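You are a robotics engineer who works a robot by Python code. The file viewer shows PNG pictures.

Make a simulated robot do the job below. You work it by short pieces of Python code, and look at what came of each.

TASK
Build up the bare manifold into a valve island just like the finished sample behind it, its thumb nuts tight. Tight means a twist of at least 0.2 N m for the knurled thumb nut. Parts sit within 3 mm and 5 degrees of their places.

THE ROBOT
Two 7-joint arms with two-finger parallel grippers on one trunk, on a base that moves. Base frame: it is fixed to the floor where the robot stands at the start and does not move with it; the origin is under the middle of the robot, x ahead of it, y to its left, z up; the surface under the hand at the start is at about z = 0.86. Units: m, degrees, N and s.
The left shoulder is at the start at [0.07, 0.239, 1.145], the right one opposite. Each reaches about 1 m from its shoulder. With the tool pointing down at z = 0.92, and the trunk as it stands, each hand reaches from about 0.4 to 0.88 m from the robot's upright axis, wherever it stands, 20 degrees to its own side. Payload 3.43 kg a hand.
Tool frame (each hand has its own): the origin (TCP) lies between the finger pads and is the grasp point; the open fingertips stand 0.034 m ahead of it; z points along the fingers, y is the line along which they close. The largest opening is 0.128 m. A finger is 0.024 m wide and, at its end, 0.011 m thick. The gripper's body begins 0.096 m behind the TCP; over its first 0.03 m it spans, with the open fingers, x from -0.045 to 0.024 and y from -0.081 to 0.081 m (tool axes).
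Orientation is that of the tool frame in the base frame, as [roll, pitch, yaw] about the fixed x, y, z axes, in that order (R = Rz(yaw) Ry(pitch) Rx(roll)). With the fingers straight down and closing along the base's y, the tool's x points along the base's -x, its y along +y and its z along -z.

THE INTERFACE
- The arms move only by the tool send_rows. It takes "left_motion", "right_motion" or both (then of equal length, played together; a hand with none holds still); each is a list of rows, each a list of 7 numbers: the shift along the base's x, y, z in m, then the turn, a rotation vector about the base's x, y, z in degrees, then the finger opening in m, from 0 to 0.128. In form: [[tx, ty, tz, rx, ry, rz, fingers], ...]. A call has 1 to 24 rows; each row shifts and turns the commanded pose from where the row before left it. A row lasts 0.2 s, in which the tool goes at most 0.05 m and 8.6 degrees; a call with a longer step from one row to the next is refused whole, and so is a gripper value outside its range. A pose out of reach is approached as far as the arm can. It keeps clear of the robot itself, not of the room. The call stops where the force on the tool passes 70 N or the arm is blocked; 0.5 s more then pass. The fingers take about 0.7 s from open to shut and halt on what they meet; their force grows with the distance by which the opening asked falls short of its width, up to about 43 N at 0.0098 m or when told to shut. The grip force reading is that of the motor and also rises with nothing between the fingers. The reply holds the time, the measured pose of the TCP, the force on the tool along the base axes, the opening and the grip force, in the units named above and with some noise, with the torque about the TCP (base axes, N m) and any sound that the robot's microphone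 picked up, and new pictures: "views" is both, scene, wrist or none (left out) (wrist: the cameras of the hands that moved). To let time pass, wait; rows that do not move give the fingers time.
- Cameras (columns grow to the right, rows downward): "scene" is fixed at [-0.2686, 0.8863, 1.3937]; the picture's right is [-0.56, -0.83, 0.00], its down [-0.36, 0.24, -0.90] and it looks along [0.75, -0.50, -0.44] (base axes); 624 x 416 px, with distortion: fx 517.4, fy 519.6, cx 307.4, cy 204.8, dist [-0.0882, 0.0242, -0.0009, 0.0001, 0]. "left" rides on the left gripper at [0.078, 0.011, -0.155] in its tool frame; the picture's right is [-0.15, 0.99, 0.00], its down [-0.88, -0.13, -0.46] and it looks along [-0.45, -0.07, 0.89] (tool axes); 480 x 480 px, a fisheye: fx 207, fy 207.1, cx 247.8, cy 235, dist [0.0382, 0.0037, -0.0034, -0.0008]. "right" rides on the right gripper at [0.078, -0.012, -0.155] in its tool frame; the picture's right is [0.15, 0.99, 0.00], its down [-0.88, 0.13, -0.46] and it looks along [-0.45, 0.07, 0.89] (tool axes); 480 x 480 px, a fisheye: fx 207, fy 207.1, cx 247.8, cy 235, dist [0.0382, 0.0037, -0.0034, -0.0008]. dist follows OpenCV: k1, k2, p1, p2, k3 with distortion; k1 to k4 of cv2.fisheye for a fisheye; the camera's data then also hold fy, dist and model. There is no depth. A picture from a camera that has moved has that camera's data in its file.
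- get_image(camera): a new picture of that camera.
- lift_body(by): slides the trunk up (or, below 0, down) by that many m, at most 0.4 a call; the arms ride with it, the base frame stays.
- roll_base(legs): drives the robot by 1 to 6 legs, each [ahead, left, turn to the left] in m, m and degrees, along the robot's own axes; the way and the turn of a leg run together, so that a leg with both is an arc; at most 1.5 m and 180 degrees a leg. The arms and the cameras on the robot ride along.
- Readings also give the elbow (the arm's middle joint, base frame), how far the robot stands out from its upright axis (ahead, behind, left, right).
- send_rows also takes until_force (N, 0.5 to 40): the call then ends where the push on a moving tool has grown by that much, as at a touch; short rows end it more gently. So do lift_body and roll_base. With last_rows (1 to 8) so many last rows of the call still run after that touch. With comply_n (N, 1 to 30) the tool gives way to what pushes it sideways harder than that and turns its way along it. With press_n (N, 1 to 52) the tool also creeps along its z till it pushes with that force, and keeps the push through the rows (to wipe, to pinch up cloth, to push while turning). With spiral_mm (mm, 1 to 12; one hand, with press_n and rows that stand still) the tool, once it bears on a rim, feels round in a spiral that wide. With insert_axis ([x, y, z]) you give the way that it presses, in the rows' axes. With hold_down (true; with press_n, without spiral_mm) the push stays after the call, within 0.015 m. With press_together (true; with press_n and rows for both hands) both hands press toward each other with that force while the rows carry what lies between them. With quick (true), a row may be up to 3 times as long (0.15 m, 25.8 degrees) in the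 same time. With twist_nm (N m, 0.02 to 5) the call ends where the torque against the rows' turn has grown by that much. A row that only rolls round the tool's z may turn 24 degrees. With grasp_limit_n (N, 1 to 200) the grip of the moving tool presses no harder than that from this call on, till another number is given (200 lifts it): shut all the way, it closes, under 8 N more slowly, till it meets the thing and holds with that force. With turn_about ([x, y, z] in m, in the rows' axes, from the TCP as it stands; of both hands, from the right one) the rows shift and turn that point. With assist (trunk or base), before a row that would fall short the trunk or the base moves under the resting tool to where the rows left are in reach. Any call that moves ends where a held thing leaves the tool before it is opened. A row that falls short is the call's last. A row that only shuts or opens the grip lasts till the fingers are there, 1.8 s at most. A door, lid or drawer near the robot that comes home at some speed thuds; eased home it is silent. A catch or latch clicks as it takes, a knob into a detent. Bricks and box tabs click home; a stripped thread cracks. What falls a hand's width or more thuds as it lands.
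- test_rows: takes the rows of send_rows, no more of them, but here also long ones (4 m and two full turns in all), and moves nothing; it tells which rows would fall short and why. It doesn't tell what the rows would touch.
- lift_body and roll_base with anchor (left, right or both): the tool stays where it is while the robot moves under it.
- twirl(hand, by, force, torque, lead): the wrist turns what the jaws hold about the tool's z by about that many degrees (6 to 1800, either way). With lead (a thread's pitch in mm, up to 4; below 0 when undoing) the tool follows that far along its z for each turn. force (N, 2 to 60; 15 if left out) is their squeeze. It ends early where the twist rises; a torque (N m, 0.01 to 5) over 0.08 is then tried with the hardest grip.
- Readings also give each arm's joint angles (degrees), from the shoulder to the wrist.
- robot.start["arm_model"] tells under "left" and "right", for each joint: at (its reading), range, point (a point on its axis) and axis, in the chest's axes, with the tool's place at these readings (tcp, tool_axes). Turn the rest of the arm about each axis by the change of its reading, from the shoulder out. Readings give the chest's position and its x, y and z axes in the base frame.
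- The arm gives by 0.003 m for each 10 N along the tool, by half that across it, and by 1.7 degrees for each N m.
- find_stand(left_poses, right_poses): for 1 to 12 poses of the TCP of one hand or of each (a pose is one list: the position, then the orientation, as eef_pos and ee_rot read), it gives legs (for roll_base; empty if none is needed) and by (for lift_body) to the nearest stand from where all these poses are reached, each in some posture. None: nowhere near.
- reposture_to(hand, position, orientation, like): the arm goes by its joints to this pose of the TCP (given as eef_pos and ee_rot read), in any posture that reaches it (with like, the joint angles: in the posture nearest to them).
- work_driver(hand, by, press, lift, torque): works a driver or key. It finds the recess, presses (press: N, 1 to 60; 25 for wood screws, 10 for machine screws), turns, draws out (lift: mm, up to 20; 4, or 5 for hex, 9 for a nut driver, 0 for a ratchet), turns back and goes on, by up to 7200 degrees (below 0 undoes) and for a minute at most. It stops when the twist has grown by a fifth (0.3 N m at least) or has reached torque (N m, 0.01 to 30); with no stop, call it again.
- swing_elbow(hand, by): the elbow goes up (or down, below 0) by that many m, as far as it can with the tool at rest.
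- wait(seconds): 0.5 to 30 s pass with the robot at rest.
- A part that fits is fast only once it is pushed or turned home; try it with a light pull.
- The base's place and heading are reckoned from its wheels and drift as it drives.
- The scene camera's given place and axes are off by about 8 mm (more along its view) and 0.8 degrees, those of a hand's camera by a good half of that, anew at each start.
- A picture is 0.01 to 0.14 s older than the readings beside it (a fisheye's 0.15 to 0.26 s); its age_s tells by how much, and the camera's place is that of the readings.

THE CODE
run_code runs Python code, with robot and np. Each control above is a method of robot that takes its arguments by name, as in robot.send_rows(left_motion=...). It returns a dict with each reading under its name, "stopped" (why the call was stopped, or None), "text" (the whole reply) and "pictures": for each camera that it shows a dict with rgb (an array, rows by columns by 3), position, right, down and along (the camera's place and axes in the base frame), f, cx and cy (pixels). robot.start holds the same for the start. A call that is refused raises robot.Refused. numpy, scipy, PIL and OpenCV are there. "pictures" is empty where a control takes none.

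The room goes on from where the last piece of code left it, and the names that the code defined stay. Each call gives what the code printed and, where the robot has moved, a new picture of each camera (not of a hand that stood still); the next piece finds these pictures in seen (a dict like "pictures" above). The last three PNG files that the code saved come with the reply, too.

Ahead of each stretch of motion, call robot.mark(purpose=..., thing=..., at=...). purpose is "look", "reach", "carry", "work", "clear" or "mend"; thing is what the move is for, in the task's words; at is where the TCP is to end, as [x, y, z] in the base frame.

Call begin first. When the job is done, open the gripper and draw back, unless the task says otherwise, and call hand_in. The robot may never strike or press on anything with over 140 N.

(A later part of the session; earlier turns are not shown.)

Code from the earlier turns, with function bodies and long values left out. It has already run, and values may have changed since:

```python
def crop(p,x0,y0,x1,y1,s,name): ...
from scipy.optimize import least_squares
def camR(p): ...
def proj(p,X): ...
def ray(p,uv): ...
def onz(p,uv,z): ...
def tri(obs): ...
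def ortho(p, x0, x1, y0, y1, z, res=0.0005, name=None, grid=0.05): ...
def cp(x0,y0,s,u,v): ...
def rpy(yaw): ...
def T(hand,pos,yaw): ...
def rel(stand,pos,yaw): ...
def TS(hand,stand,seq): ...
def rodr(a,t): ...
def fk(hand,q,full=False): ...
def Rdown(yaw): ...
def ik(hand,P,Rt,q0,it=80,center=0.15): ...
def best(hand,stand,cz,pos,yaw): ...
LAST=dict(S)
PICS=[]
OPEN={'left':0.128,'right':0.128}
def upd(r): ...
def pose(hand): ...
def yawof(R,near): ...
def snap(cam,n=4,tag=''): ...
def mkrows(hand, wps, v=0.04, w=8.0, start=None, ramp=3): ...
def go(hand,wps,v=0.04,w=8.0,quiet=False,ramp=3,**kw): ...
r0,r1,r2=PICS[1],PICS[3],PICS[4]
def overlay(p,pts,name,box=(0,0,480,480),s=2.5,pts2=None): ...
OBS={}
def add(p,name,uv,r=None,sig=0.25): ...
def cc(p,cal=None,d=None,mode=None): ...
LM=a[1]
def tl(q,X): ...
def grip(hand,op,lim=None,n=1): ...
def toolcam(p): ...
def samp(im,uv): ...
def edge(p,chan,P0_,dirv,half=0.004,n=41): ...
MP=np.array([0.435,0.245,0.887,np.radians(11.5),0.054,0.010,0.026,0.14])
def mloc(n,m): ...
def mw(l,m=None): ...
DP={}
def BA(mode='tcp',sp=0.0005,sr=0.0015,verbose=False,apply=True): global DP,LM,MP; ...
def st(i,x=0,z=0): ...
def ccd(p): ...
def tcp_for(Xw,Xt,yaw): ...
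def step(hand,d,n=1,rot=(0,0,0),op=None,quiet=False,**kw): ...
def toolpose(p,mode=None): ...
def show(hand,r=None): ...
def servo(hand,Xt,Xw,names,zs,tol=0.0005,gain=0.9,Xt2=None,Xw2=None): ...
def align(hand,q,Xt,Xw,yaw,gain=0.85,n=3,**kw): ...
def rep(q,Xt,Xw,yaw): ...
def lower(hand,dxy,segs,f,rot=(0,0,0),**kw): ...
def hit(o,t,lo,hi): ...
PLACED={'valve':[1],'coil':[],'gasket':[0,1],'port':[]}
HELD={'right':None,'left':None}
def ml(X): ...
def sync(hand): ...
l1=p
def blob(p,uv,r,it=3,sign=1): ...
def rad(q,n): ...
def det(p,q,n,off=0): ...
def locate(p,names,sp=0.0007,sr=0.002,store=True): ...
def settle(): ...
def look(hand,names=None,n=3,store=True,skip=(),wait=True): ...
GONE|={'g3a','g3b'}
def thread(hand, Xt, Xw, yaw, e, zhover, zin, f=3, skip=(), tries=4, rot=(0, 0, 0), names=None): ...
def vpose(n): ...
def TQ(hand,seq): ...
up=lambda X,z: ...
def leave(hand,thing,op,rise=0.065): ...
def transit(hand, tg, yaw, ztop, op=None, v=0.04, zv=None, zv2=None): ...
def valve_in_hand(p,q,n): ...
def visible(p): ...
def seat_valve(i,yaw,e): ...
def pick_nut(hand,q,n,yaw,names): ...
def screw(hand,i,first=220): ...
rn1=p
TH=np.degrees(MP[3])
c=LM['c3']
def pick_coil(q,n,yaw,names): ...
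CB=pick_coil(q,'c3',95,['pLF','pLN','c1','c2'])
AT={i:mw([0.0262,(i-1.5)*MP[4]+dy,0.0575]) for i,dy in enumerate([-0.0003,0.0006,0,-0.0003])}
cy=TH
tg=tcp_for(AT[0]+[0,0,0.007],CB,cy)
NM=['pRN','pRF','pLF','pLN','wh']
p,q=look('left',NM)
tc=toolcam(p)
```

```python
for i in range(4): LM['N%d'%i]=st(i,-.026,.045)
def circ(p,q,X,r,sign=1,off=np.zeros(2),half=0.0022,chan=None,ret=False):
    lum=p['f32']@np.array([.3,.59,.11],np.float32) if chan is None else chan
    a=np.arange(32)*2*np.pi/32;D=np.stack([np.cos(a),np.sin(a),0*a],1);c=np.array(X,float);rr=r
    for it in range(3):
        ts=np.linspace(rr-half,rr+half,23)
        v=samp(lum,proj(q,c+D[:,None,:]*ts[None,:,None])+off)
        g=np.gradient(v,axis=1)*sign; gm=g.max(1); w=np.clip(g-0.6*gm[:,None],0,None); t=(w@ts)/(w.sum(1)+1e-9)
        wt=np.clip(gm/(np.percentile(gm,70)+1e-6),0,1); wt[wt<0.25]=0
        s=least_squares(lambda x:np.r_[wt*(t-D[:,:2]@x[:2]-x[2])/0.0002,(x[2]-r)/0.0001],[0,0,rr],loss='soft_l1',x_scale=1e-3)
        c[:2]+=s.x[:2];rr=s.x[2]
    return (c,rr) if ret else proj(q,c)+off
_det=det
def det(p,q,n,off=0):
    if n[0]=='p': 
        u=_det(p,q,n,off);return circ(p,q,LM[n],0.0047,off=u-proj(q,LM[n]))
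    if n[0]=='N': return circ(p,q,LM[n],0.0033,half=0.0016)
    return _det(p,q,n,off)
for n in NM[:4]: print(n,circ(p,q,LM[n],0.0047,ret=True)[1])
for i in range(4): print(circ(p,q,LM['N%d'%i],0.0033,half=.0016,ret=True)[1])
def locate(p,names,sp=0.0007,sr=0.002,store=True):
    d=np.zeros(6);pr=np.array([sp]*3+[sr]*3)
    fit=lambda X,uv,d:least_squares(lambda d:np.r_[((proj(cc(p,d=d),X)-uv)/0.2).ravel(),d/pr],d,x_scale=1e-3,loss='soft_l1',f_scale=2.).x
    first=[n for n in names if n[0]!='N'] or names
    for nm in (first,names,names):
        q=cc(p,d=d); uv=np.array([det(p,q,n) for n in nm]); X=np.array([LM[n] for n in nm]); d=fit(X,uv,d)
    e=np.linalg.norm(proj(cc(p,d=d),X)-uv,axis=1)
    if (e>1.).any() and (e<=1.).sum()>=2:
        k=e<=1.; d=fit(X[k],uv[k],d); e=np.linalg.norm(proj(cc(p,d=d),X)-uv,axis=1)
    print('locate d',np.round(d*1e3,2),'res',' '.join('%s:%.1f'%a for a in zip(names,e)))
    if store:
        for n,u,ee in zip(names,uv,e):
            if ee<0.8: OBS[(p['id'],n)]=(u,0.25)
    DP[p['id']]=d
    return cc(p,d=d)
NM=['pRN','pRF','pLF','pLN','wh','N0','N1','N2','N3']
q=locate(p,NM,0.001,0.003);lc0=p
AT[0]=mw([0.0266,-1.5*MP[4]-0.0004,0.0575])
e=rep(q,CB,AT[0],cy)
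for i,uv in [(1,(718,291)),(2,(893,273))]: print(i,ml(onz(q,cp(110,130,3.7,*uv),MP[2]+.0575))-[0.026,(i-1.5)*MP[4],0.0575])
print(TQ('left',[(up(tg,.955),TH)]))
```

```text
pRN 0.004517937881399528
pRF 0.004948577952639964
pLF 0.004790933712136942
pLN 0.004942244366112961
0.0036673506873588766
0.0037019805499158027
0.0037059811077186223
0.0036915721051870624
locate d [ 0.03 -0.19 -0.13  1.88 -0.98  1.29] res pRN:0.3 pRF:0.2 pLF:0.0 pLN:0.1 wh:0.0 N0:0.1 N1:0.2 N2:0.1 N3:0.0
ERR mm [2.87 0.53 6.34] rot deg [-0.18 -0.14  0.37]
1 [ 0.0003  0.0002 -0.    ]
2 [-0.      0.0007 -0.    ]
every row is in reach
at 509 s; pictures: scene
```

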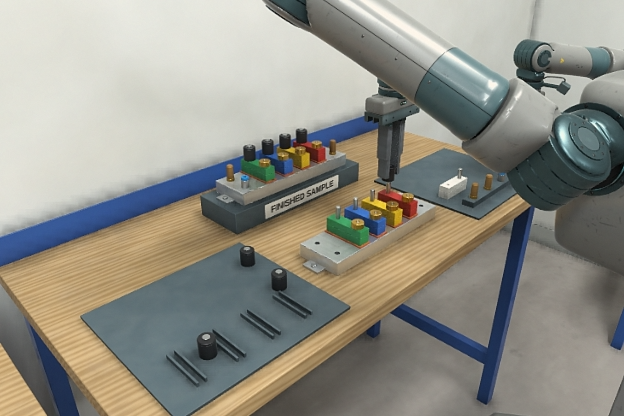

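```python
def det(p,q,n,off=0):
    if n[0]=='p': 
        u=_det(p,q,n,off);return circ(p,q,LM[n],0.0048,off=u-proj(q,LM[n]))
    if n[0]=='N': return circ(p,q,LM[n],0.0037,half=0.0017)
    return _det(p,q,n,off)
AT[1]=mw([0.0264,-.5*MP[4]+0.0005,0.0575]);AT[2]=mw([0.0262,.5*MP[4]+0.0004,0.0575]);AT[3]=mw([0.0255,1.5*MP[4],0.0575])
p,q,e=thread('left',CB,AT[0],cy,e,0.0025,-0.005,f=4,names=NM)
if e[2]<-0.004:
    r=lower('left',-e[:2]*.6,[(0.003,4),(0.0015,6)],8);print(r['text'][-350:])
    p,q=look('left',NM,store=False);e=rep(q,CB,AT[0]-[0,0,0.0245],cy);print(LAST['left_mean force'])
s_=snap('scene');crop(s_,345,165,435,235,11,'a.png')
```

```text
left t 509.5 pos [0.4765, 0.1704, 0.9933] rot [-179.7, 0.1, -168.7] F [0.3, 0.6, -1.3] T [0.0, -0.01, 0.01] open 0.0266 grip 43.0 stop None
    q [-50.5, 144.8, 54.8, 125.5, -68.4, 64.8, -93.1] {}
locate d [-0.22 -0.33  0.75  1.1  -0.58  0.34] res pRN:0.2 pRF:0.0 pLF:0.1 pLN:0.1 wh:0.1 N0:0.1 N1:0.0 N2:0.0 N3:0.1
ERR mm [-0.33  0.72  2.35] rot deg [-0.18 -0.16  0.35]
left t 511.5 pos [0.4759, 0.1691, 0.9849] rot [-179.7, 0.1, -168.7] F [-1.7, -0.1, 0.0] T [0.02, 0.01, -0.02] open 0.0266 grip 43.1 stop None
    q [-51.4, 145.2, 54.1, 125.7, -69.6, 63.8, -92.5] {}
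locate d [ 0.47 -0.07  0.15  1.41 -1.3   0.19] res pRN:0.4 pRF:0.2 pLF:0.1 pLN:0.1 wh:0.2 N0:0.1 N1:0.1 N2:0.0 N3:0.0
ERR mm [-0.03 -0.3  -7.71] rot deg [-0.2  -0.17  0.32]
meanF [-0.83, -0.04, 0.04]
left t 514.8 pos [0.476, 0.1692, 0.9678] rot [-180.0, 0.0, -169.1] F [-0.8, 0.7, -0.3] T [0.08, 0.02, -0.05] open 0.0266 grip 42.7 stop stopped in row 10 (left hand): the force on the tool changed by as much as was asked; the commanded pose now lies on the row's line, as far along as the tool got
    q [-52.7, 145.8, 52.9, 126.2, -71.8, 62.2, -91.7] {'heard': 'snap'}
28, 0.1]
stands out: [0.524, 0.299, 0.542, 0.646]
chest position: [0.0037, -0.0017, 1.1439]
chest axes: [[1.0, -0.0001, -0.0035], [0.0001, 1.0, 0.0005], [0.0035, -0.0005, 1.0]]
heard: snap
stopped in row 10 (left hand): the force on the tool changed by as much as was asked; the commanded pose now lies on the row's line, as far along as the tool got
locate d [ 0.21 -0.4  -1.01 -0.16 -2.24  0.94] res pRN:0.3 pRF:0.3 pLF:0.1 pLN:0.0 wh:0.2 N0:0.2 N1:0.1 N2:0.1 N3:0.0
ERR mm [-0.4   0.01 -0.31] rot deg [ 0.03 -0.06 -0.08]
[-2.33, 0.11, -0.57]
at 515 s; pictures: scene, left, a.png
```

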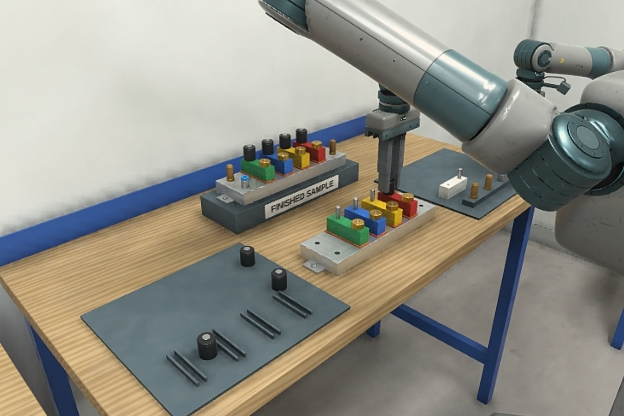

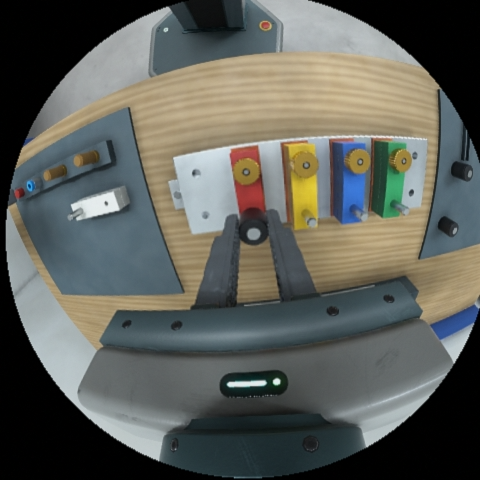

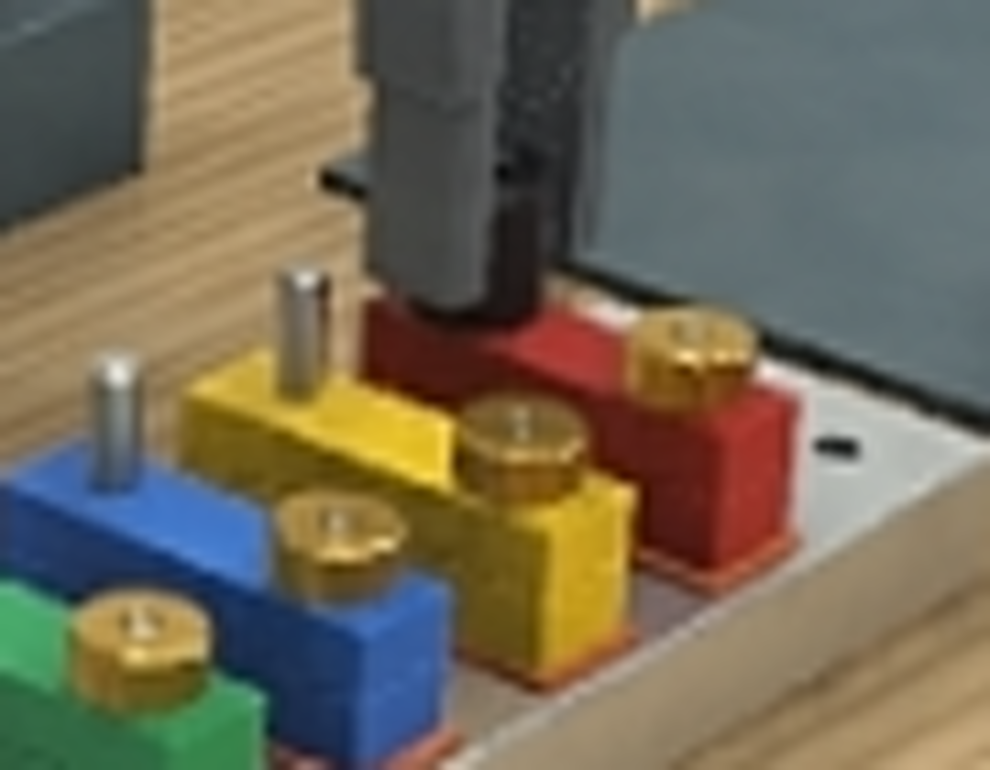

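```python
def tug(hand,thing,f=2.5):
    P_,_=pose(hand);robot.mark(purpose='work',thing=thing,at=[float(v) for v in P_])
    r=upd(robot.send_rows(**{hand+'_motion':[[0,0,0.0004,0,0,0,OPEN[hand]]]*9},until_force=f));show(hand);return r
r=tug('left','coil')
p,q=look('left',NM,store=False,wait=False);e=rep(q,CB,AT[0]-[0,0,0.0245],cy)
```

```text
left t 516.6 pos [0.476, 0.1692, 0.9678] rot [-180.0, 0.0, -169.1] F [-1.2, -0.7, -0.7] T [0.06, 0.03, 0.0] open 0.0266 grip 42.4 stop stopped in row 4 (left hand): the force on the tool changed by as much as was asked; the commanded pose now lies on the row's line, as far along as the tool got
    q [-52.8, 145.8, 52.9, 126.2, -71.7, 62.2, -91.7] {}
locate d [ 0.25 -0.36 -0.95  0.34 -2.13  1.07] res pRN:0.3 pRF:0.3 pLF:0.1 pLN:0.0 wh:0.2 N0:0.2 N1:0.1 N2:0.1 N3:0.0
ERR mm [-0.43  0.01 -0.29] rot deg [-0.01 -0.07 -0.07]
at 517 s; pictures: scene
```

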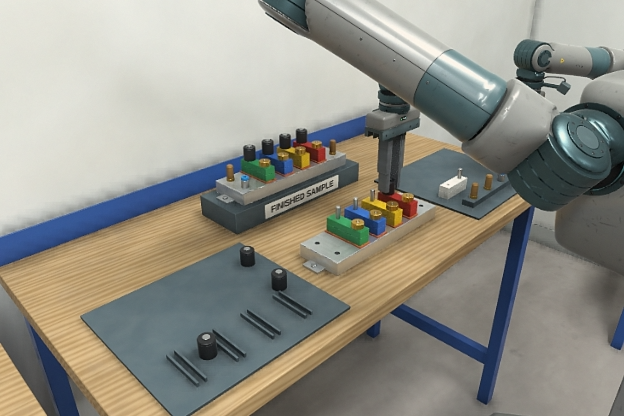

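```python
def fetch_coil(n,yaw,names,i):
    global CB
    leave('left','coil',0.041,0.04)
    c=LM[n]
    robot.mark(purpose='reach',thing='coil',at=[c[0],c[1],0.910])
    transit('left',[c[0],c[1],0.942],yaw,1.01,zv=0.998,zv2=0.97)
    p,q=look('left',names+[n]);o=(c-q['T'])@q['RT'];print('coil under hand',o)
    seen_=onz(q,det(p,q,n),c[2]);print('seen',seen_-c)
    overlay(p,{k:proj(q,LM[k]) for k in names+[n]},'c.png',(60,60,440,320),2.5)
    assert np.linalg.norm(seen_-c)<0.0012 and np.abs(DP[p['id']][:3]).max()<0.003
    CB=pick_coil(q,n,yaw,names)
    assert 0.0255<LAST['left_opening']<0.0285 and np.linalg.norm(CB[:2])<0.003
    tg=tcp_for(AT[i]+[0,0,0.007],CB,cy)
    robot.mark(purpose='carry',thing='coil',at=[tg[0],tg[1],0.968])
    transit('left',tg,cy,1.018,zv=0.965,zv2=1.008)
    p,q=look('left',NM);e=rep(q,CB,AT[i],cy)
    tc=toolcam(p);print(onz(tc,blob(p,proj(tc,CB-[0,0,.033]),9.5,6,-1),CB[2]-.033))
    overlay(p,{**{k:proj(q,LM[k]) for k in NM},**{'A%d'%i:proj(q,AT[i]) for i in range(4)}},'b.png',(90,130,410,300),3.7)
    return p,q,e
PLACED['coil'].append(0)
NM=['pRN','pLF','pLN','wh','N0','N1','N2','N3']
p,q,e=fetch_coil('c2',15,['pLN','pLF'],1)
```

```text
left t 517.2 pos [0.4764, 0.1694, 0.9681] rot [179.9, -0.1, -169.1] F [-0.1, 1.1, 0.2] T [-0.01, 0.0, -0.03] open 0.0415 grip 0.0 stop None
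    q [-52.7, 145.8, 52.9, 126.1, -71.6, 62.3, -91.8] {'left_mean force': [-0.7, -0.37, -0.63], 'right_mean force': [0.23, 0.11, -0.1]}
left t 520.7 pos [0.382, 0.5045, 0.9423] rot [-179.5, -0.1, -164.9] F [-1.0, -0.5, 1.6] T [-0.02, 0.03, -0.02] open 0.0415 grip 0.0 stop None
    q [-27.5, 85.8, 36.7, 126.5, -87.3, 99.2, -130.4] {}
locate d [-0.01  0.91 -0.24  1.05  0.39 -0.06] res pLN:0.1 pLF:0.1 c2:0.0
coil under hand [0.     0.0019 0.0449]
seen [-0. -0.  0.]
left t 523.2 pos [0.3827, 0.507, 0.9086] rot [-179.8, 0.3, -164.9] F [0.0, 0.0, 0.4] T [0.01, -0.01, 0.0] open 0.0415 grip 0.0 stop None
    q [-29.2, 84.4, 33.5, 127.1, -91.6, 95.8, -130.8] {}
left t 523.7 pos [0.3824, 0.5073, 0.9084] rot [-179.7, 0.2, -164.9] F [0.0, -0.9, 0.6] T [-0.03, -0.03, -0.01] open 0.0261 grip 42.9 stop None
    q [-29.2, 84.4, 33.5, 127.1, -91.6, 95.9, -130.8] {'left_mean force': [0.01, 0.14, 0.21], 'right_mean force': [0.13, 0.4, 0.49]}
locate d [-0.37 -0.11 -0.11  0.11  0.07 -0.44] res pLN:0.0 pLF:0.0
coil in hand [0.     0.     0.0114] [-0.0001  0.0009  0.0114]
left t 527.6 pos [0.4677, 0.2248, 0.9966] rot [179.7, 0.0, -169.0] F [-0.4, 0.3, -0.4] T [-0.02, 0.01, -0.02] open 0.0261 grip 43.0 stop None
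    q [-47.0, 137.8, 50.5, 127.8, -69.1, 66.8, -98.7] {}
locate d [ 0.08 -0.36 -0.22  2.04 -1.45  0.51] res pRN:0.2 pLF:0.1 pLN:0.1 wh:0.1 N0:0.1 N1:0.1 N2:0.1 N3:0.1
ERR mm [-0.23  1.23  7.49] rot deg [0.43 0.02 0.02]
[-0.0001  0.0002  0.0114]
at 528 s; pictures: scene, left, c.png, a.png, b.png
```

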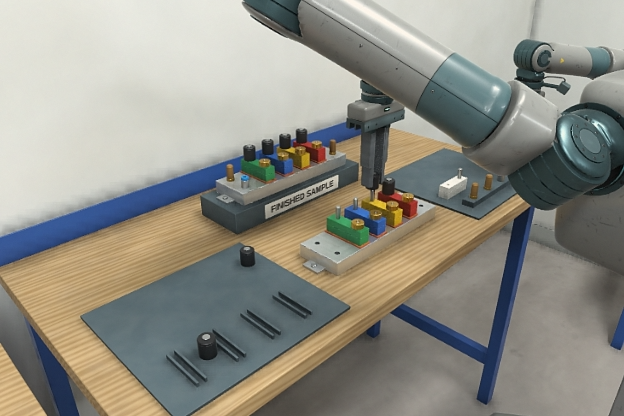

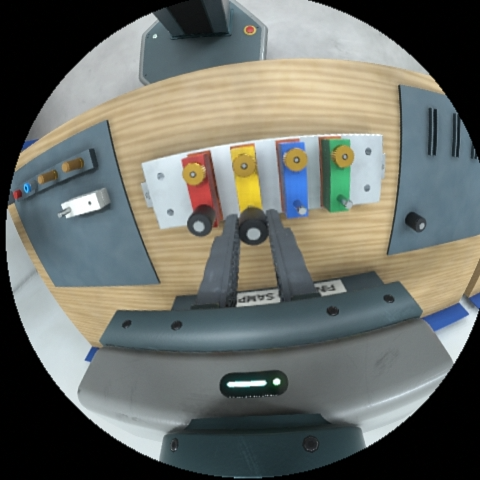

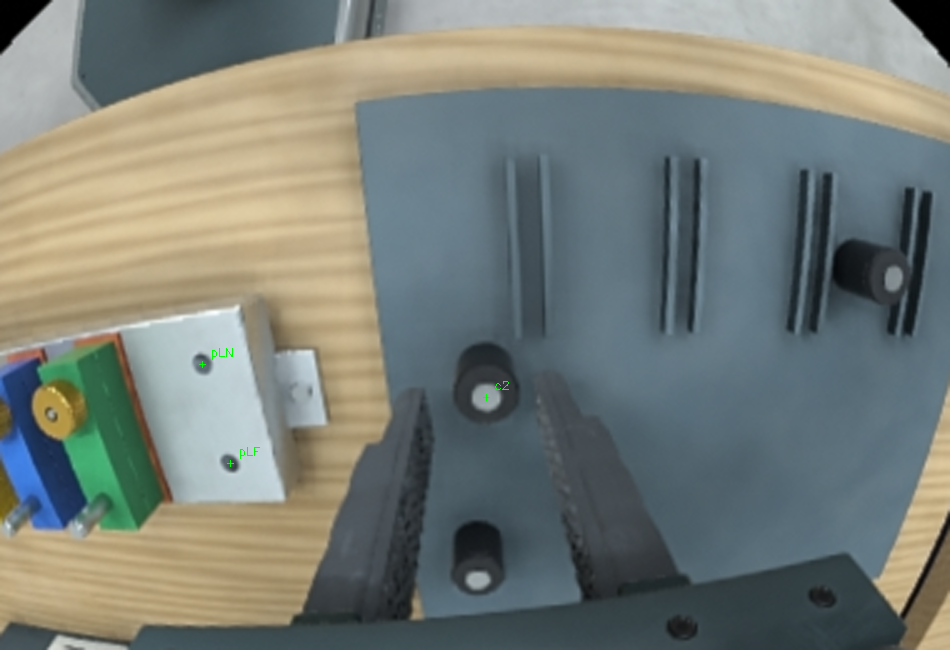

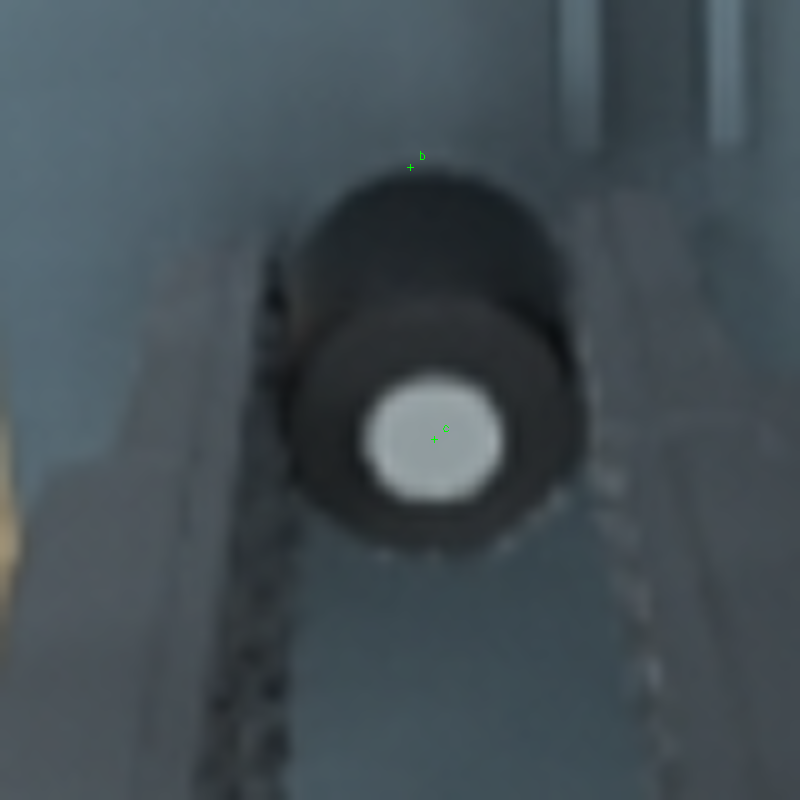

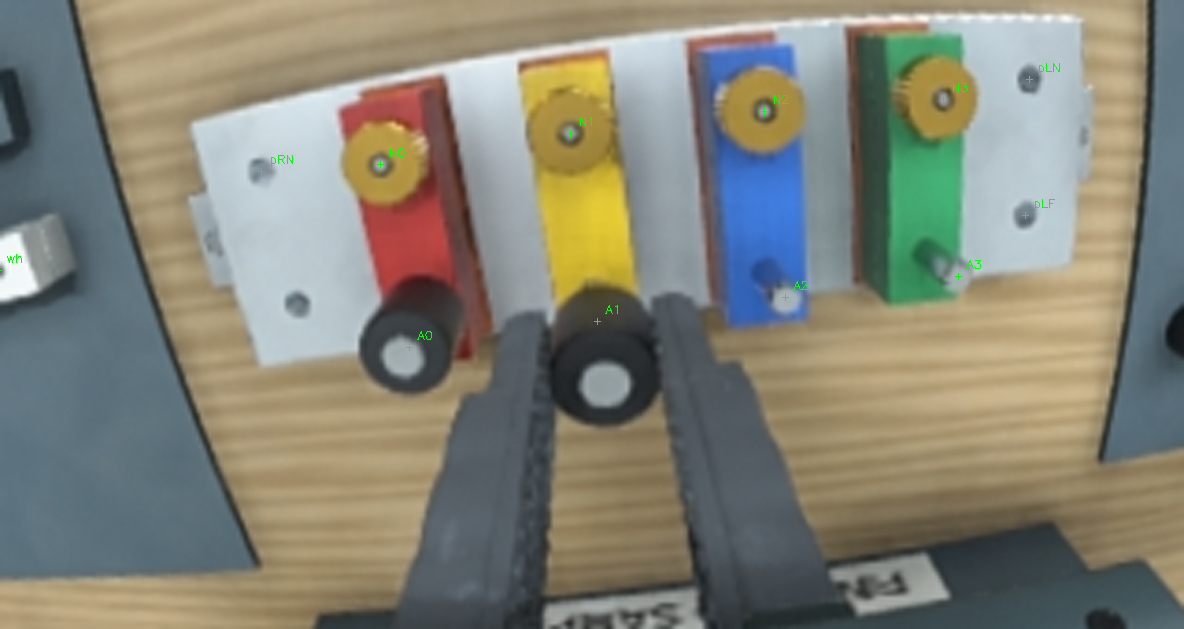

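```python
def seat_coil(i,e,rot=(0,0,0)):
    p,q,e=thread('left',CB,AT[i],cy,e,0.0025,-0.005,f=4,names=NM,rot=rot)
    if e[2]<-0.004:
        robot.mark(purpose='work',thing='coil',at=[float(q['T'][0]),float(q['T'][1]),float(q['T'][2]-0.0245-e[2])])
        n=int((0.0245+e[2]-0.004)/0.003)
        r=lower('left',-e[:2]*.6,[(0.003,n),(0.0015,9)],10)
        p,q=look('left',NM,store=False,wait=False);e=rep(q,CB,AT[i]-[0,0,0.0245],cy)
        if r.get('heard')=='snap':
            tug('left','coil');p,q=look('left',NM,store=False,wait=False);e=rep(q,CB,AT[i]-[0,0,0.0245],cy)
    s_=snap('scene');crop(s_,315,165,435,250,9,'a.png')
    return p,q,e
p,q,e=seat_coil(1,e)
```

```text
left t 528.9 pos [0.4668, 0.2243, 0.9921] rot [179.6, 0.0, -169.0] F [-0.7, -0.5, -0.3] T [-0.02, -0.05, 0.0] open 0.0261 grip 43.1 stop None
    q [-47.4, 137.9, 50.2, 128.0, -69.7, 66.3, -98.3] {}
locate d [ 0.63  0.65 -0.09  1.7  -0.36 -0.02] res pRN:0.1 pLF:0.1 pLN:0.1 wh:0.1 N0:0.1 N1:0.1 N2:0.2 N3:0.0
ERR mm [-0.63  0.89  2.36] rot deg [0.42 0.09 0.01]
left t 531.0 pos [0.4679, 0.2239, 0.982] rot [179.6, 0.0, -169.0] F [-0.3, -0.2, -0.1] T [-0.01, -0.02, -0.06] open 0.0261 grip 42.9 stop None
    q [-48.3, 138.3, 49.5, 128.4, -71.1, 65.2, -97.4] {}
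locate d [-0.47 -0.68 -0.29 -0.41 -0.6   1.78] res pRN:0.1 pLF:0.1 pLN:0.1 wh:0.2 N0:0.0 N1:0.1 N2:0.1 N3:0.0
ERR mm [-0.43 -0.19 -8.12] rot deg [0.37 0.08 0.  ]
meanF [0.55, 0.01, -0.64]
left t 534.3 pos [0.4656, 0.224, 0.9662] rot [179.7, -0.1, -169.2] F [-3.4, 0.2, -0.2] T [-0.17, -0.08, -0.01] open 0.0261 grip 42.3 stop stopped in row 11 (left hand): the force on the tool changed by as much as was asked; the commanded pose now lies on the row's line, as far along as the tool got
    q [-50.2, 138.2, 49.2, 128.8, -73.4, 64.1, -96.4] {'heard': 'snap'}
locate d [ 0.6  -0.23 -0.04 -0.37 -1.25  1.8 ] res pRN:0.0 pLF:0.0 pLN:0.0 wh:0.1 N0:0.1 N1:0.1 N2:0.1 N3:0.0
ERR mm [-0.78 -0.18  0.79] rot deg [ 0.2  0.1 -0. ]
left t 535.6 pos [0.4656, 0.2241, 0.9662] rot [179.7, -0.1, -169.2] F [-1.1, -1.4, -1.1] T [-0.1, 0.0, -0.01] open 0.0261 grip 42.6 stop stopped in row 4 (left hand): the force on the tool changed by as much as was asked; the commanded pose now lies on the row's line, as far along as the tool got
    q [-50.2, 138.1, 49.1, 128.9, -73.4, 64.0, -96.3] {}
locate d [ 0.6  -0.27 -0.05 -0.21 -1.03  1.7 ] res pRN:0.0 pLF:0.0 pLN:0.0 wh:0.1 N0:0.1 N1:0.1 N2:0.1 N3:0.0
ERR mm [-0.79 -0.18  0.78] rot deg [ 0.2   0.11 -0.01]
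at 536 s; pictures: scene, left, a.png
```

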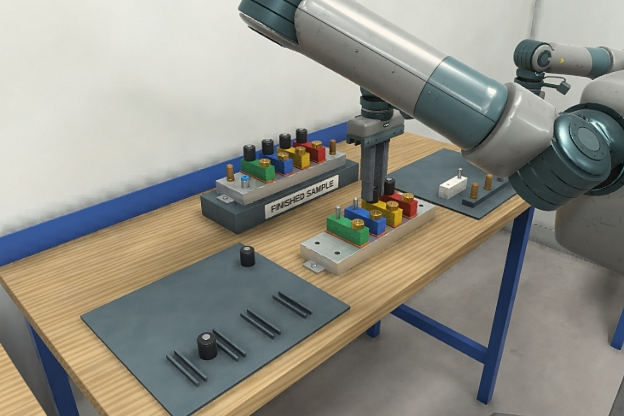

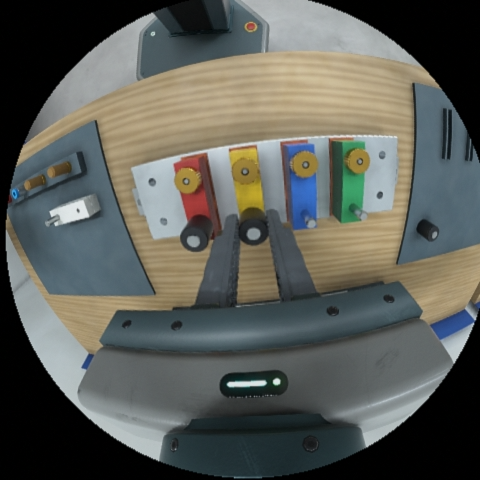

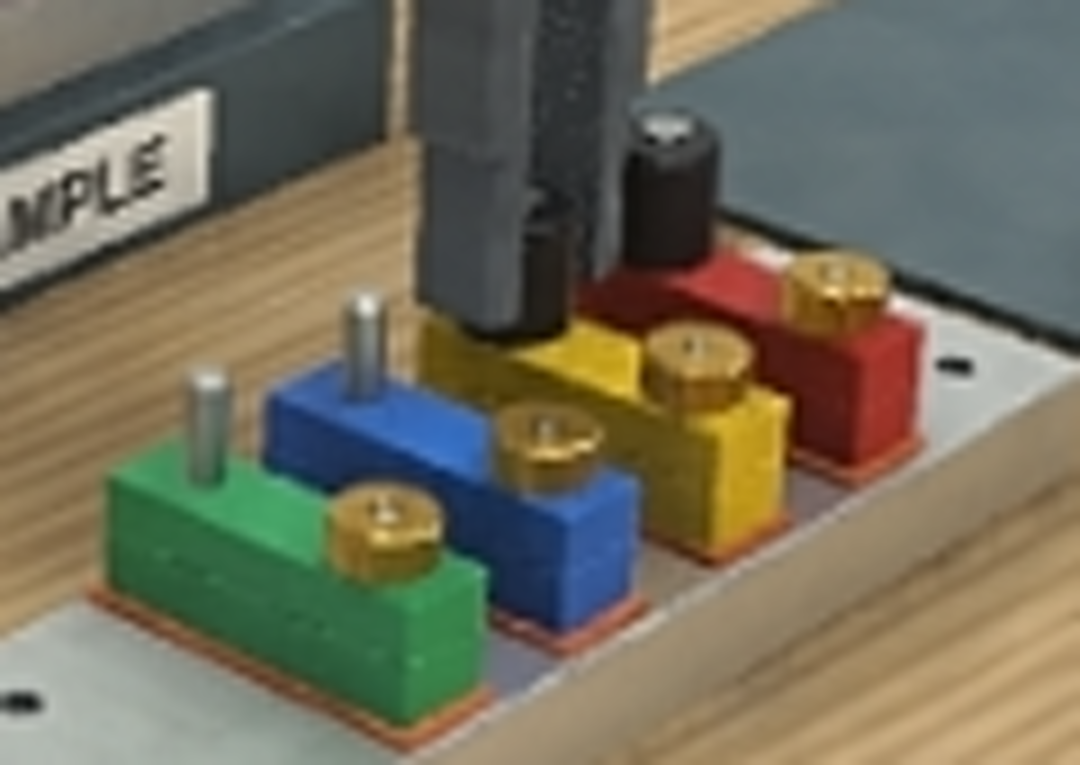

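```python
def look(hand,names=None,n=3,store=True,skip=(),wait=True):
    if wait: settle()
    p=snap(hand,n); names=[k for k in (visible(p) if names is None else names) if k not in skip]
    return p,(locate(p,names,0.001,0.003,store) if names else cc(p))
PLACED['coil'].append(1)
AT[2]=mw([0.026,.5*MP[4]+0.0003,0.0575])
p,q,e=fetch_coil('c4',50,[],2)
```

```text
left t 536.2 pos [0.469, 0.2229, 0.9656] rot [179.7, -0.1, -169.2] F [-0.1, 0.0, 0.4] T [-0.03, 0.0, 0.03] open 0.0413 grip 0.1 stop None
    q [-50.2, 138.2, 49.1, 128.6, -73.3, 64.1, -96.5] {'left_mean force': [0.1, -0.15, -0.48], 'right_mean force': [-0.26, -0.06, 0.03]}
left t 541.2 pos [0.2936, 0.6855, 0.9427] rot [-179.9, 0.2, -129.8] F [-1.2, -0.6, 0.0] T [0.03, 0.02, -0.03] open 0.0413 grip 0.1 stop None
    q [-55.0, 69.0, 74.3, 110.3, -95.8, 110.0, -129.9] {}
locate d [-0.66 -0.5  -0.34 -0.2   0.26 -0.01] res c4:0.0
coil under hand [-0.0012 -0.001   0.0455]
seen [0. 0. 0.]
left t 543.0 pos [0.2942, 0.6849, 0.9098] rot [180.0, 0.0, -130.2] F [-0.5, -0.1, 0.2] T [0.02, -0.03, -0.01] open 0.0413 grip 0.0 stop None
    q [-55.4, 67.8, 69.9, 110.4, -97.7, 105.7, -130.9] {}
left t 543.5 pos [0.2945, 0.685, 0.9096] rot [180.0, -0.1, -130.2] F [0.0, 0.4, 0.4] T [0.0, -0.01, -0.01] open 0.0264 grip 43.0 stop None
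    q [-55.4, 67.9, 69.8, 110.2, -97.7, 105.6, -130.9] {'left_mean force': [-0.3, -0.2, 0.7], 'right_mean force': [0.18, 0.26, -0.06]}
coil in hand [-0.0008  0.0003  0.0121] [-0.0005  0.0005  0.0121]
left t 548.1 pos [0.4535, 0.2793, 0.9989] rot [180.0, 0.0, -168.7] F [-0.8, 0.5, 0.2] T [0.01, -0.03, -0.01] open 0.0264 grip 43.1 stop None
    q [-49.4, 126.3, 55.4, 129.8, -72.3, 75.8, -101.9] {}
locate d [-0.05 -0.02 -0.25  2.15 -1.78  0.42] res pRN:0.2 pLF:0.1 pLN:0.1 wh:0.0 N0:0.1 N1:0.1 N2:0.1 N3:0.2
ERR mm [-2.27  1.72  8.18] rot deg [ 0.15 -0.02  0.32]
[-0.0008  0.0002  0.0121]
at 549 s; pictures: scene, left, c.png, a.png, b.png
```

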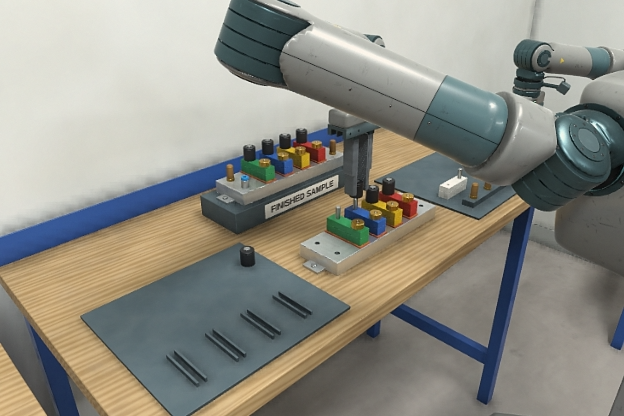

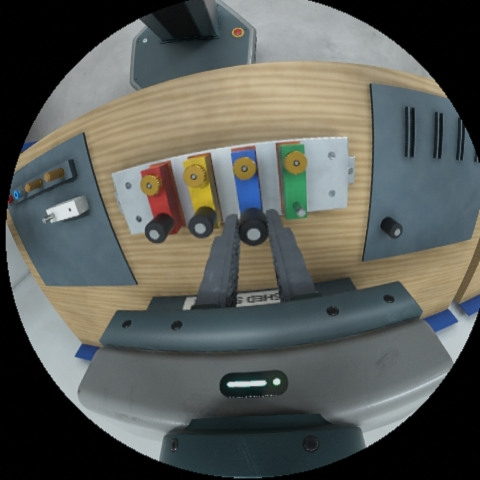

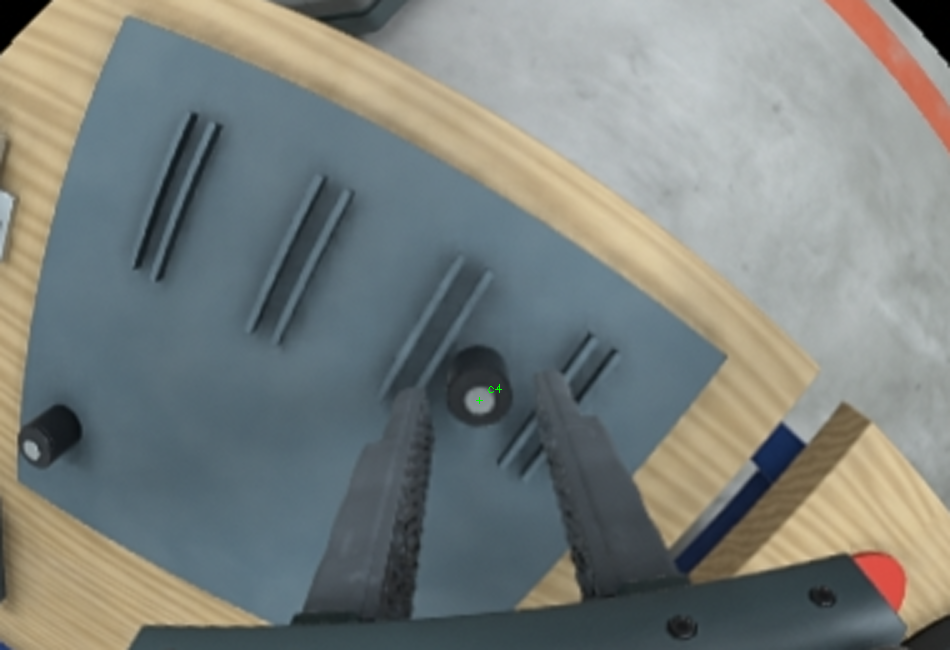

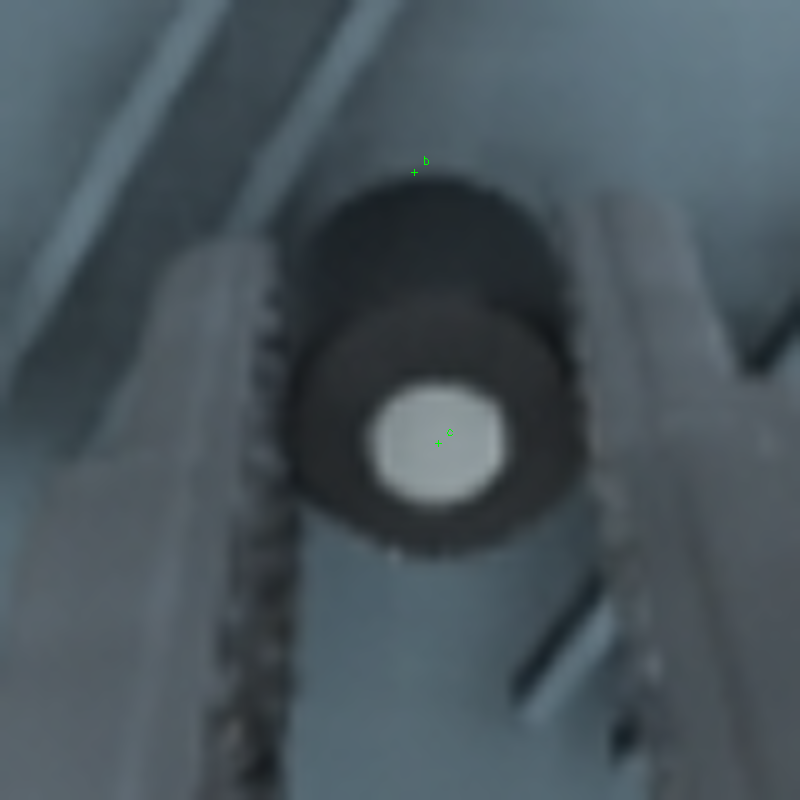

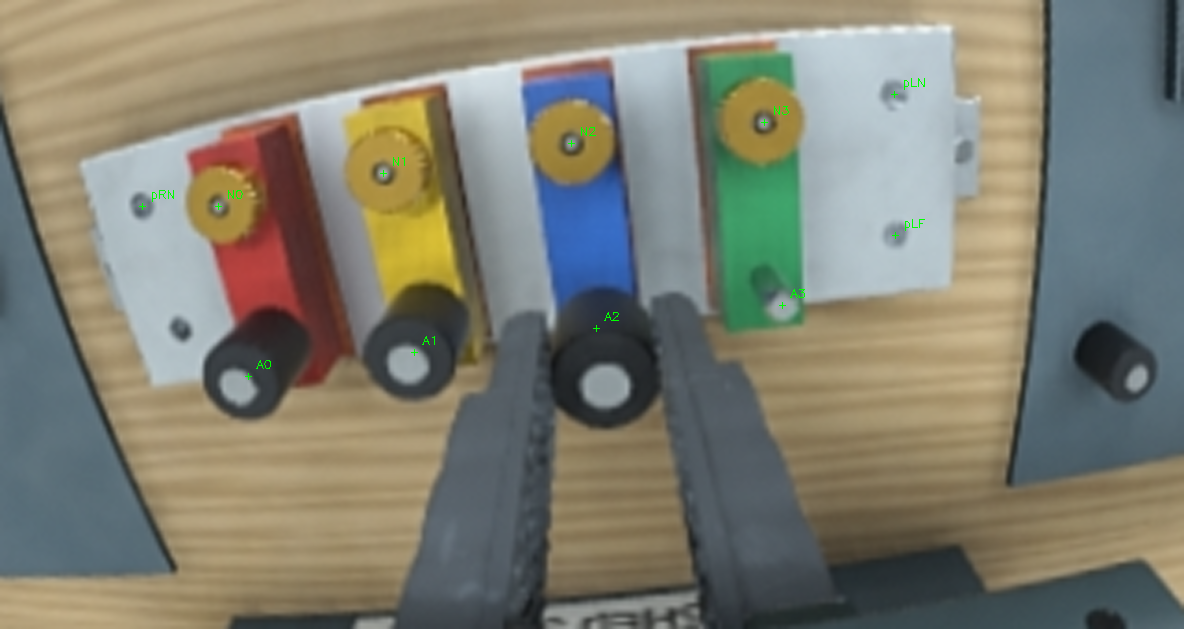

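```python
print(ml(onz(q,cp(90,130,3.7,781,307),MP[2]+.0575))-[0.026,1.5*MP[4],0.0575])
p,q,e=seat_coil(2,e)
```

```text
[ 0.0001 -0.0004 -0.    ]
left t 549.3 pos [0.4556, 0.2787, 0.9926] rot [180.0, 0.0, -168.7] F [-0.2, 0.1, 0.2] T [-0.01, 0.0, 0.01] open 0.0264 grip 42.9 stop None
    q [-50.1, 126.5, 55.0, 129.6, -73.1, 75.1, -101.9] {}
locate d [-0.08 -0.19 -0.02  1.36 -0.47 -0.3 ] res pRN:0.1 pLF:0.3 pLN:0.5 wh:0.1 N0:0.1 N1:0.1 N2:0.1 N3:0.2
ERR mm [0.2  2.11 1.99] rot deg [0.12 0.08 0.3 ]
left t 551.5 pos [0.456, 0.278, 0.9859] rot [179.6, -0.1, -168.7] F [-1.6, 2.2, -1.2] T [0.11, 0.08, 0.03] open 0.0264 grip 42.9 stop stopped in row 6 (left hand): the force on the tool changed by as much as was asked; the commanded pose now lies on the row's line, as far along as the tool got
    q [-50.6, 127.3, 54.4, 129.6, -73.7, 74.4, -101.3] {}
locate d [ 0.25 -0.87 -0.24 -0.98 -0.75 -0.78] res pRN:0.0 pLF:0.1 pLN:0.1 wh:0.1 N0:0.1 N1:0.1 N2:0.1 N3:0.0
ERR mm [ 0.5  -0.18 -4.7 ] rot deg [0.38 0.21 0.28]
meanF [-1.01, 3.36, -1.44]
left t 554.8 pos [0.4572, 0.278, 0.9672] rot [179.8, -0.2, -168.6] F [-2.9, 3.8, -1.3] T [0.03, 0.03, 0.01] open 0.0264 grip 42.8 stop stopped in row 11 (left hand): the force on the tool changed by as much as was asked; the commanded pose now lies on the row's line, as far along as the tool got
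    q [-49.9, 128.6, 49.5, 130.4, -75.8, 69.9, -100.9] {'heard': 'snap'}
locate d [-0.57 -0.93  0.13  1.37 -0.95 -0.44] res pRN:0.1 pLF:0.1 pLN:0.0 wh:0.1 N0:0.1 N1:0.2 N2:0.1 N3:0.1
ERR mm [0.14 0.21 0.57] rot deg [0.3  0.21 0.38]
left t 556.2 pos [0.4572, 0.278, 0.9672] rot [179.8, -0.2, -168.6] F [-1.1, 3.4, 0.0] T [0.04, 0.04, -0.03] open 0.0264 grip 42.8 stop stopped in row 4 (left hand): the force on the tool changed by as much as was asked; the commanded pose now lies on the row's line, as far along as the tool got
    q [-49.9, 128.6, 49.4, 130.4, -75.8, 69.9, -100.9] {}
locate d [-0.55 -0.92  0.19  1.53 -1.34 -0.97] res pRN:0.0 pLF:0.1 pLN:0.3 wh:0.1 N0:0.2 N1:0.2 N2:0.1 N3:0.1
ERR mm [0.18 0.23 0.62] rot deg [0.3  0.2  0.36]
at 556 s; pictures: scene, left, a.png
```

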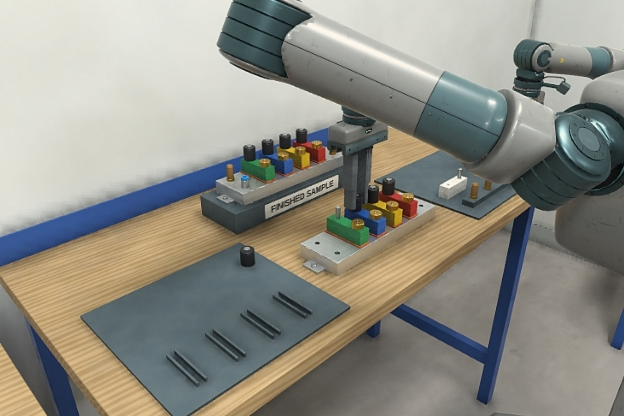

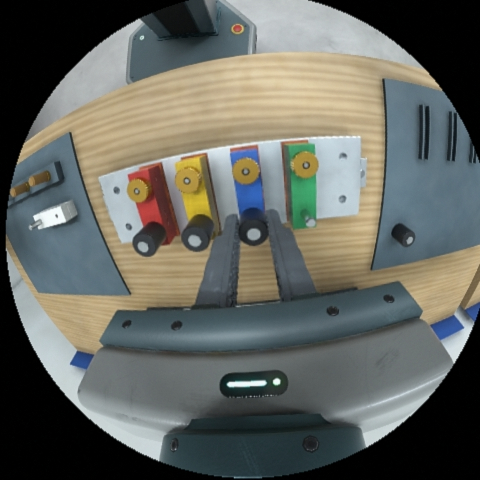

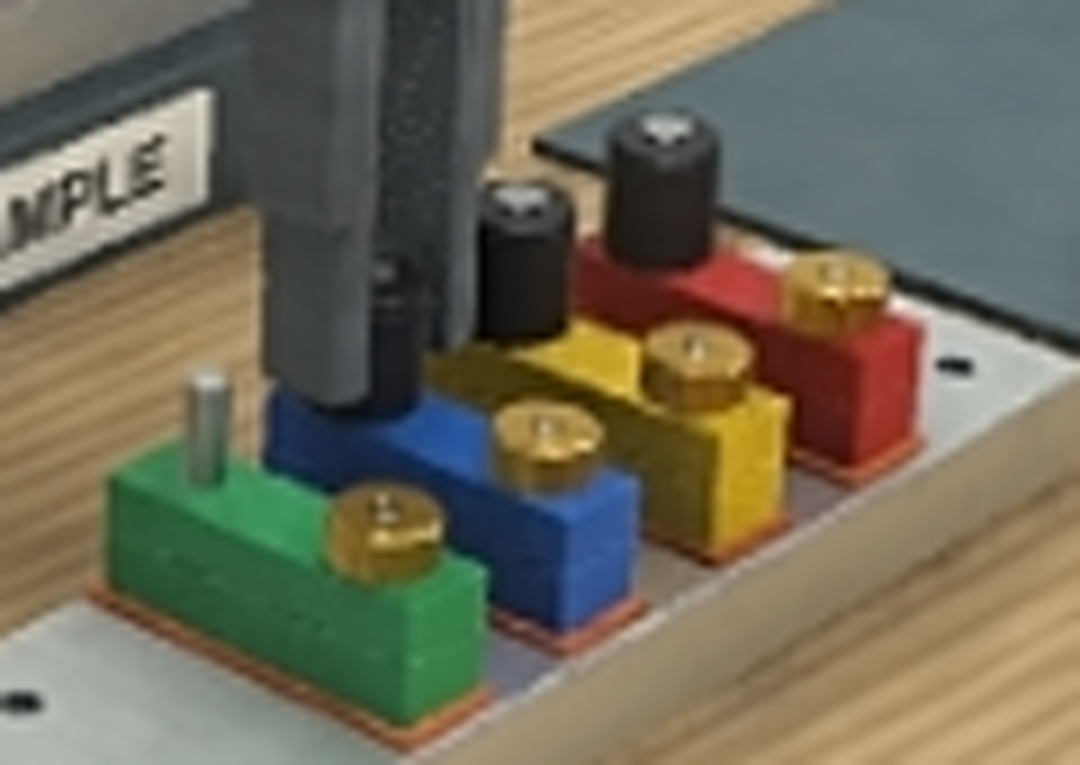

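```python
PLACED['coil'].append(2)
AT[3]=mw([0.0258,1.5*MP[4]-0.0002,0.0575])
NM=['pLF','pLN','N0','N1','N2','N3']
p,q,e=fetch_coil('c1',TH,['pLN','pLF'],3)
```

```text
left t 557.0 pos [0.4562, 0.2765, 0.9669] rot [-179.9, 0.1, -169.1] F [-0.1, 0.1, -0.3] T [0.01, 0.0, -0.04] open 0.0414 grip 0.1 stop None
    q [-49.9, 128.5, 49.5, 130.4, -75.9, 69.6, -101.3] {'left_mean force': [-0.3, 0.54, 0.14], 'right_mean force': [-0.01, -0.31, 0.09]}
left t 560.4 pos [0.4843, 0.5157, 0.9386] rot [179.6, 0.1, -168.6] F [-0.2, 0.5, -0.1] T [0.0, 0.01, -0.01] open 0.0414 grip 0.1 stop None
    q [-44.1, 103.8, 40.6, 110.7, -82.6, 82.5, -139.1] {}
locate d [-0.51 -0.18  0.13 -0.14  0.29 -1.38] res pLN:0.1 pLF:0.1 c1:0.0
coil under hand [0.0018 0.0025 0.0423]
seen [0. 0. 0.]
left t 562.0 pos [0.4796, 0.5193, 0.9109] rot [179.6, 0.0, -168.6] F [0.2, -0.1, 0.1] T [0.02, -0.01, 0.01] open 0.0414 grip 0.0 stop None
    q [-46.2, 103.3, 38.8, 111.0, -84.6, 79.2, -139.2] {}
left t 562.5 pos [0.4798, 0.5194, 0.9108] rot [-179.9, 0.3, -168.7] F [-0.3, -1.2, -0.2] T [0.02, 0.02, 0.04] open 0.0265 grip 43.3 stop None
    q [-46.1, 102.9, 38.9, 111.1, -84.6, 79.0, -139.4] {'left_mean force': [-0.33, 0.13, 0.43], 'right_mean force': [0.13, -0.16, 0.12]}
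locate d [ 0.49  0.03 -0.1   0.09  0.02  0.86] res pLN:0.0 pLF:0.0
coil in hand [-0.0004  0.0003  0.0143] [-0.0005 -0.0014  0.0143]
left t 565.2 pos [0.4452, 0.3298, 1.0026] rot [-179.8, -0.2, -169.2] F [-0.4, 0.3, 0.0] T [-0.01, -0.01, 0.0] open 0.0265 grip 43.0 stop None
    q [-43.1, 119.9, 48.8, 129.5, -72.2, 77.6, -109.8] {}
locate d [ 0.09 -0.4   0.28  0.56 -1.23 -0.76] res pLF:0.1 pLN:0.2 N0:0.1 N1:0.0 N2:0.1 N3:0.2
ERR mm [-0.68 -1.87 10.1 ] rot deg [-0.14  0.2  -0.23]
[-0.0005  0.0002  0.0143]
at 566 s; pictures: scene, left, c.png, a.png, b.png
```

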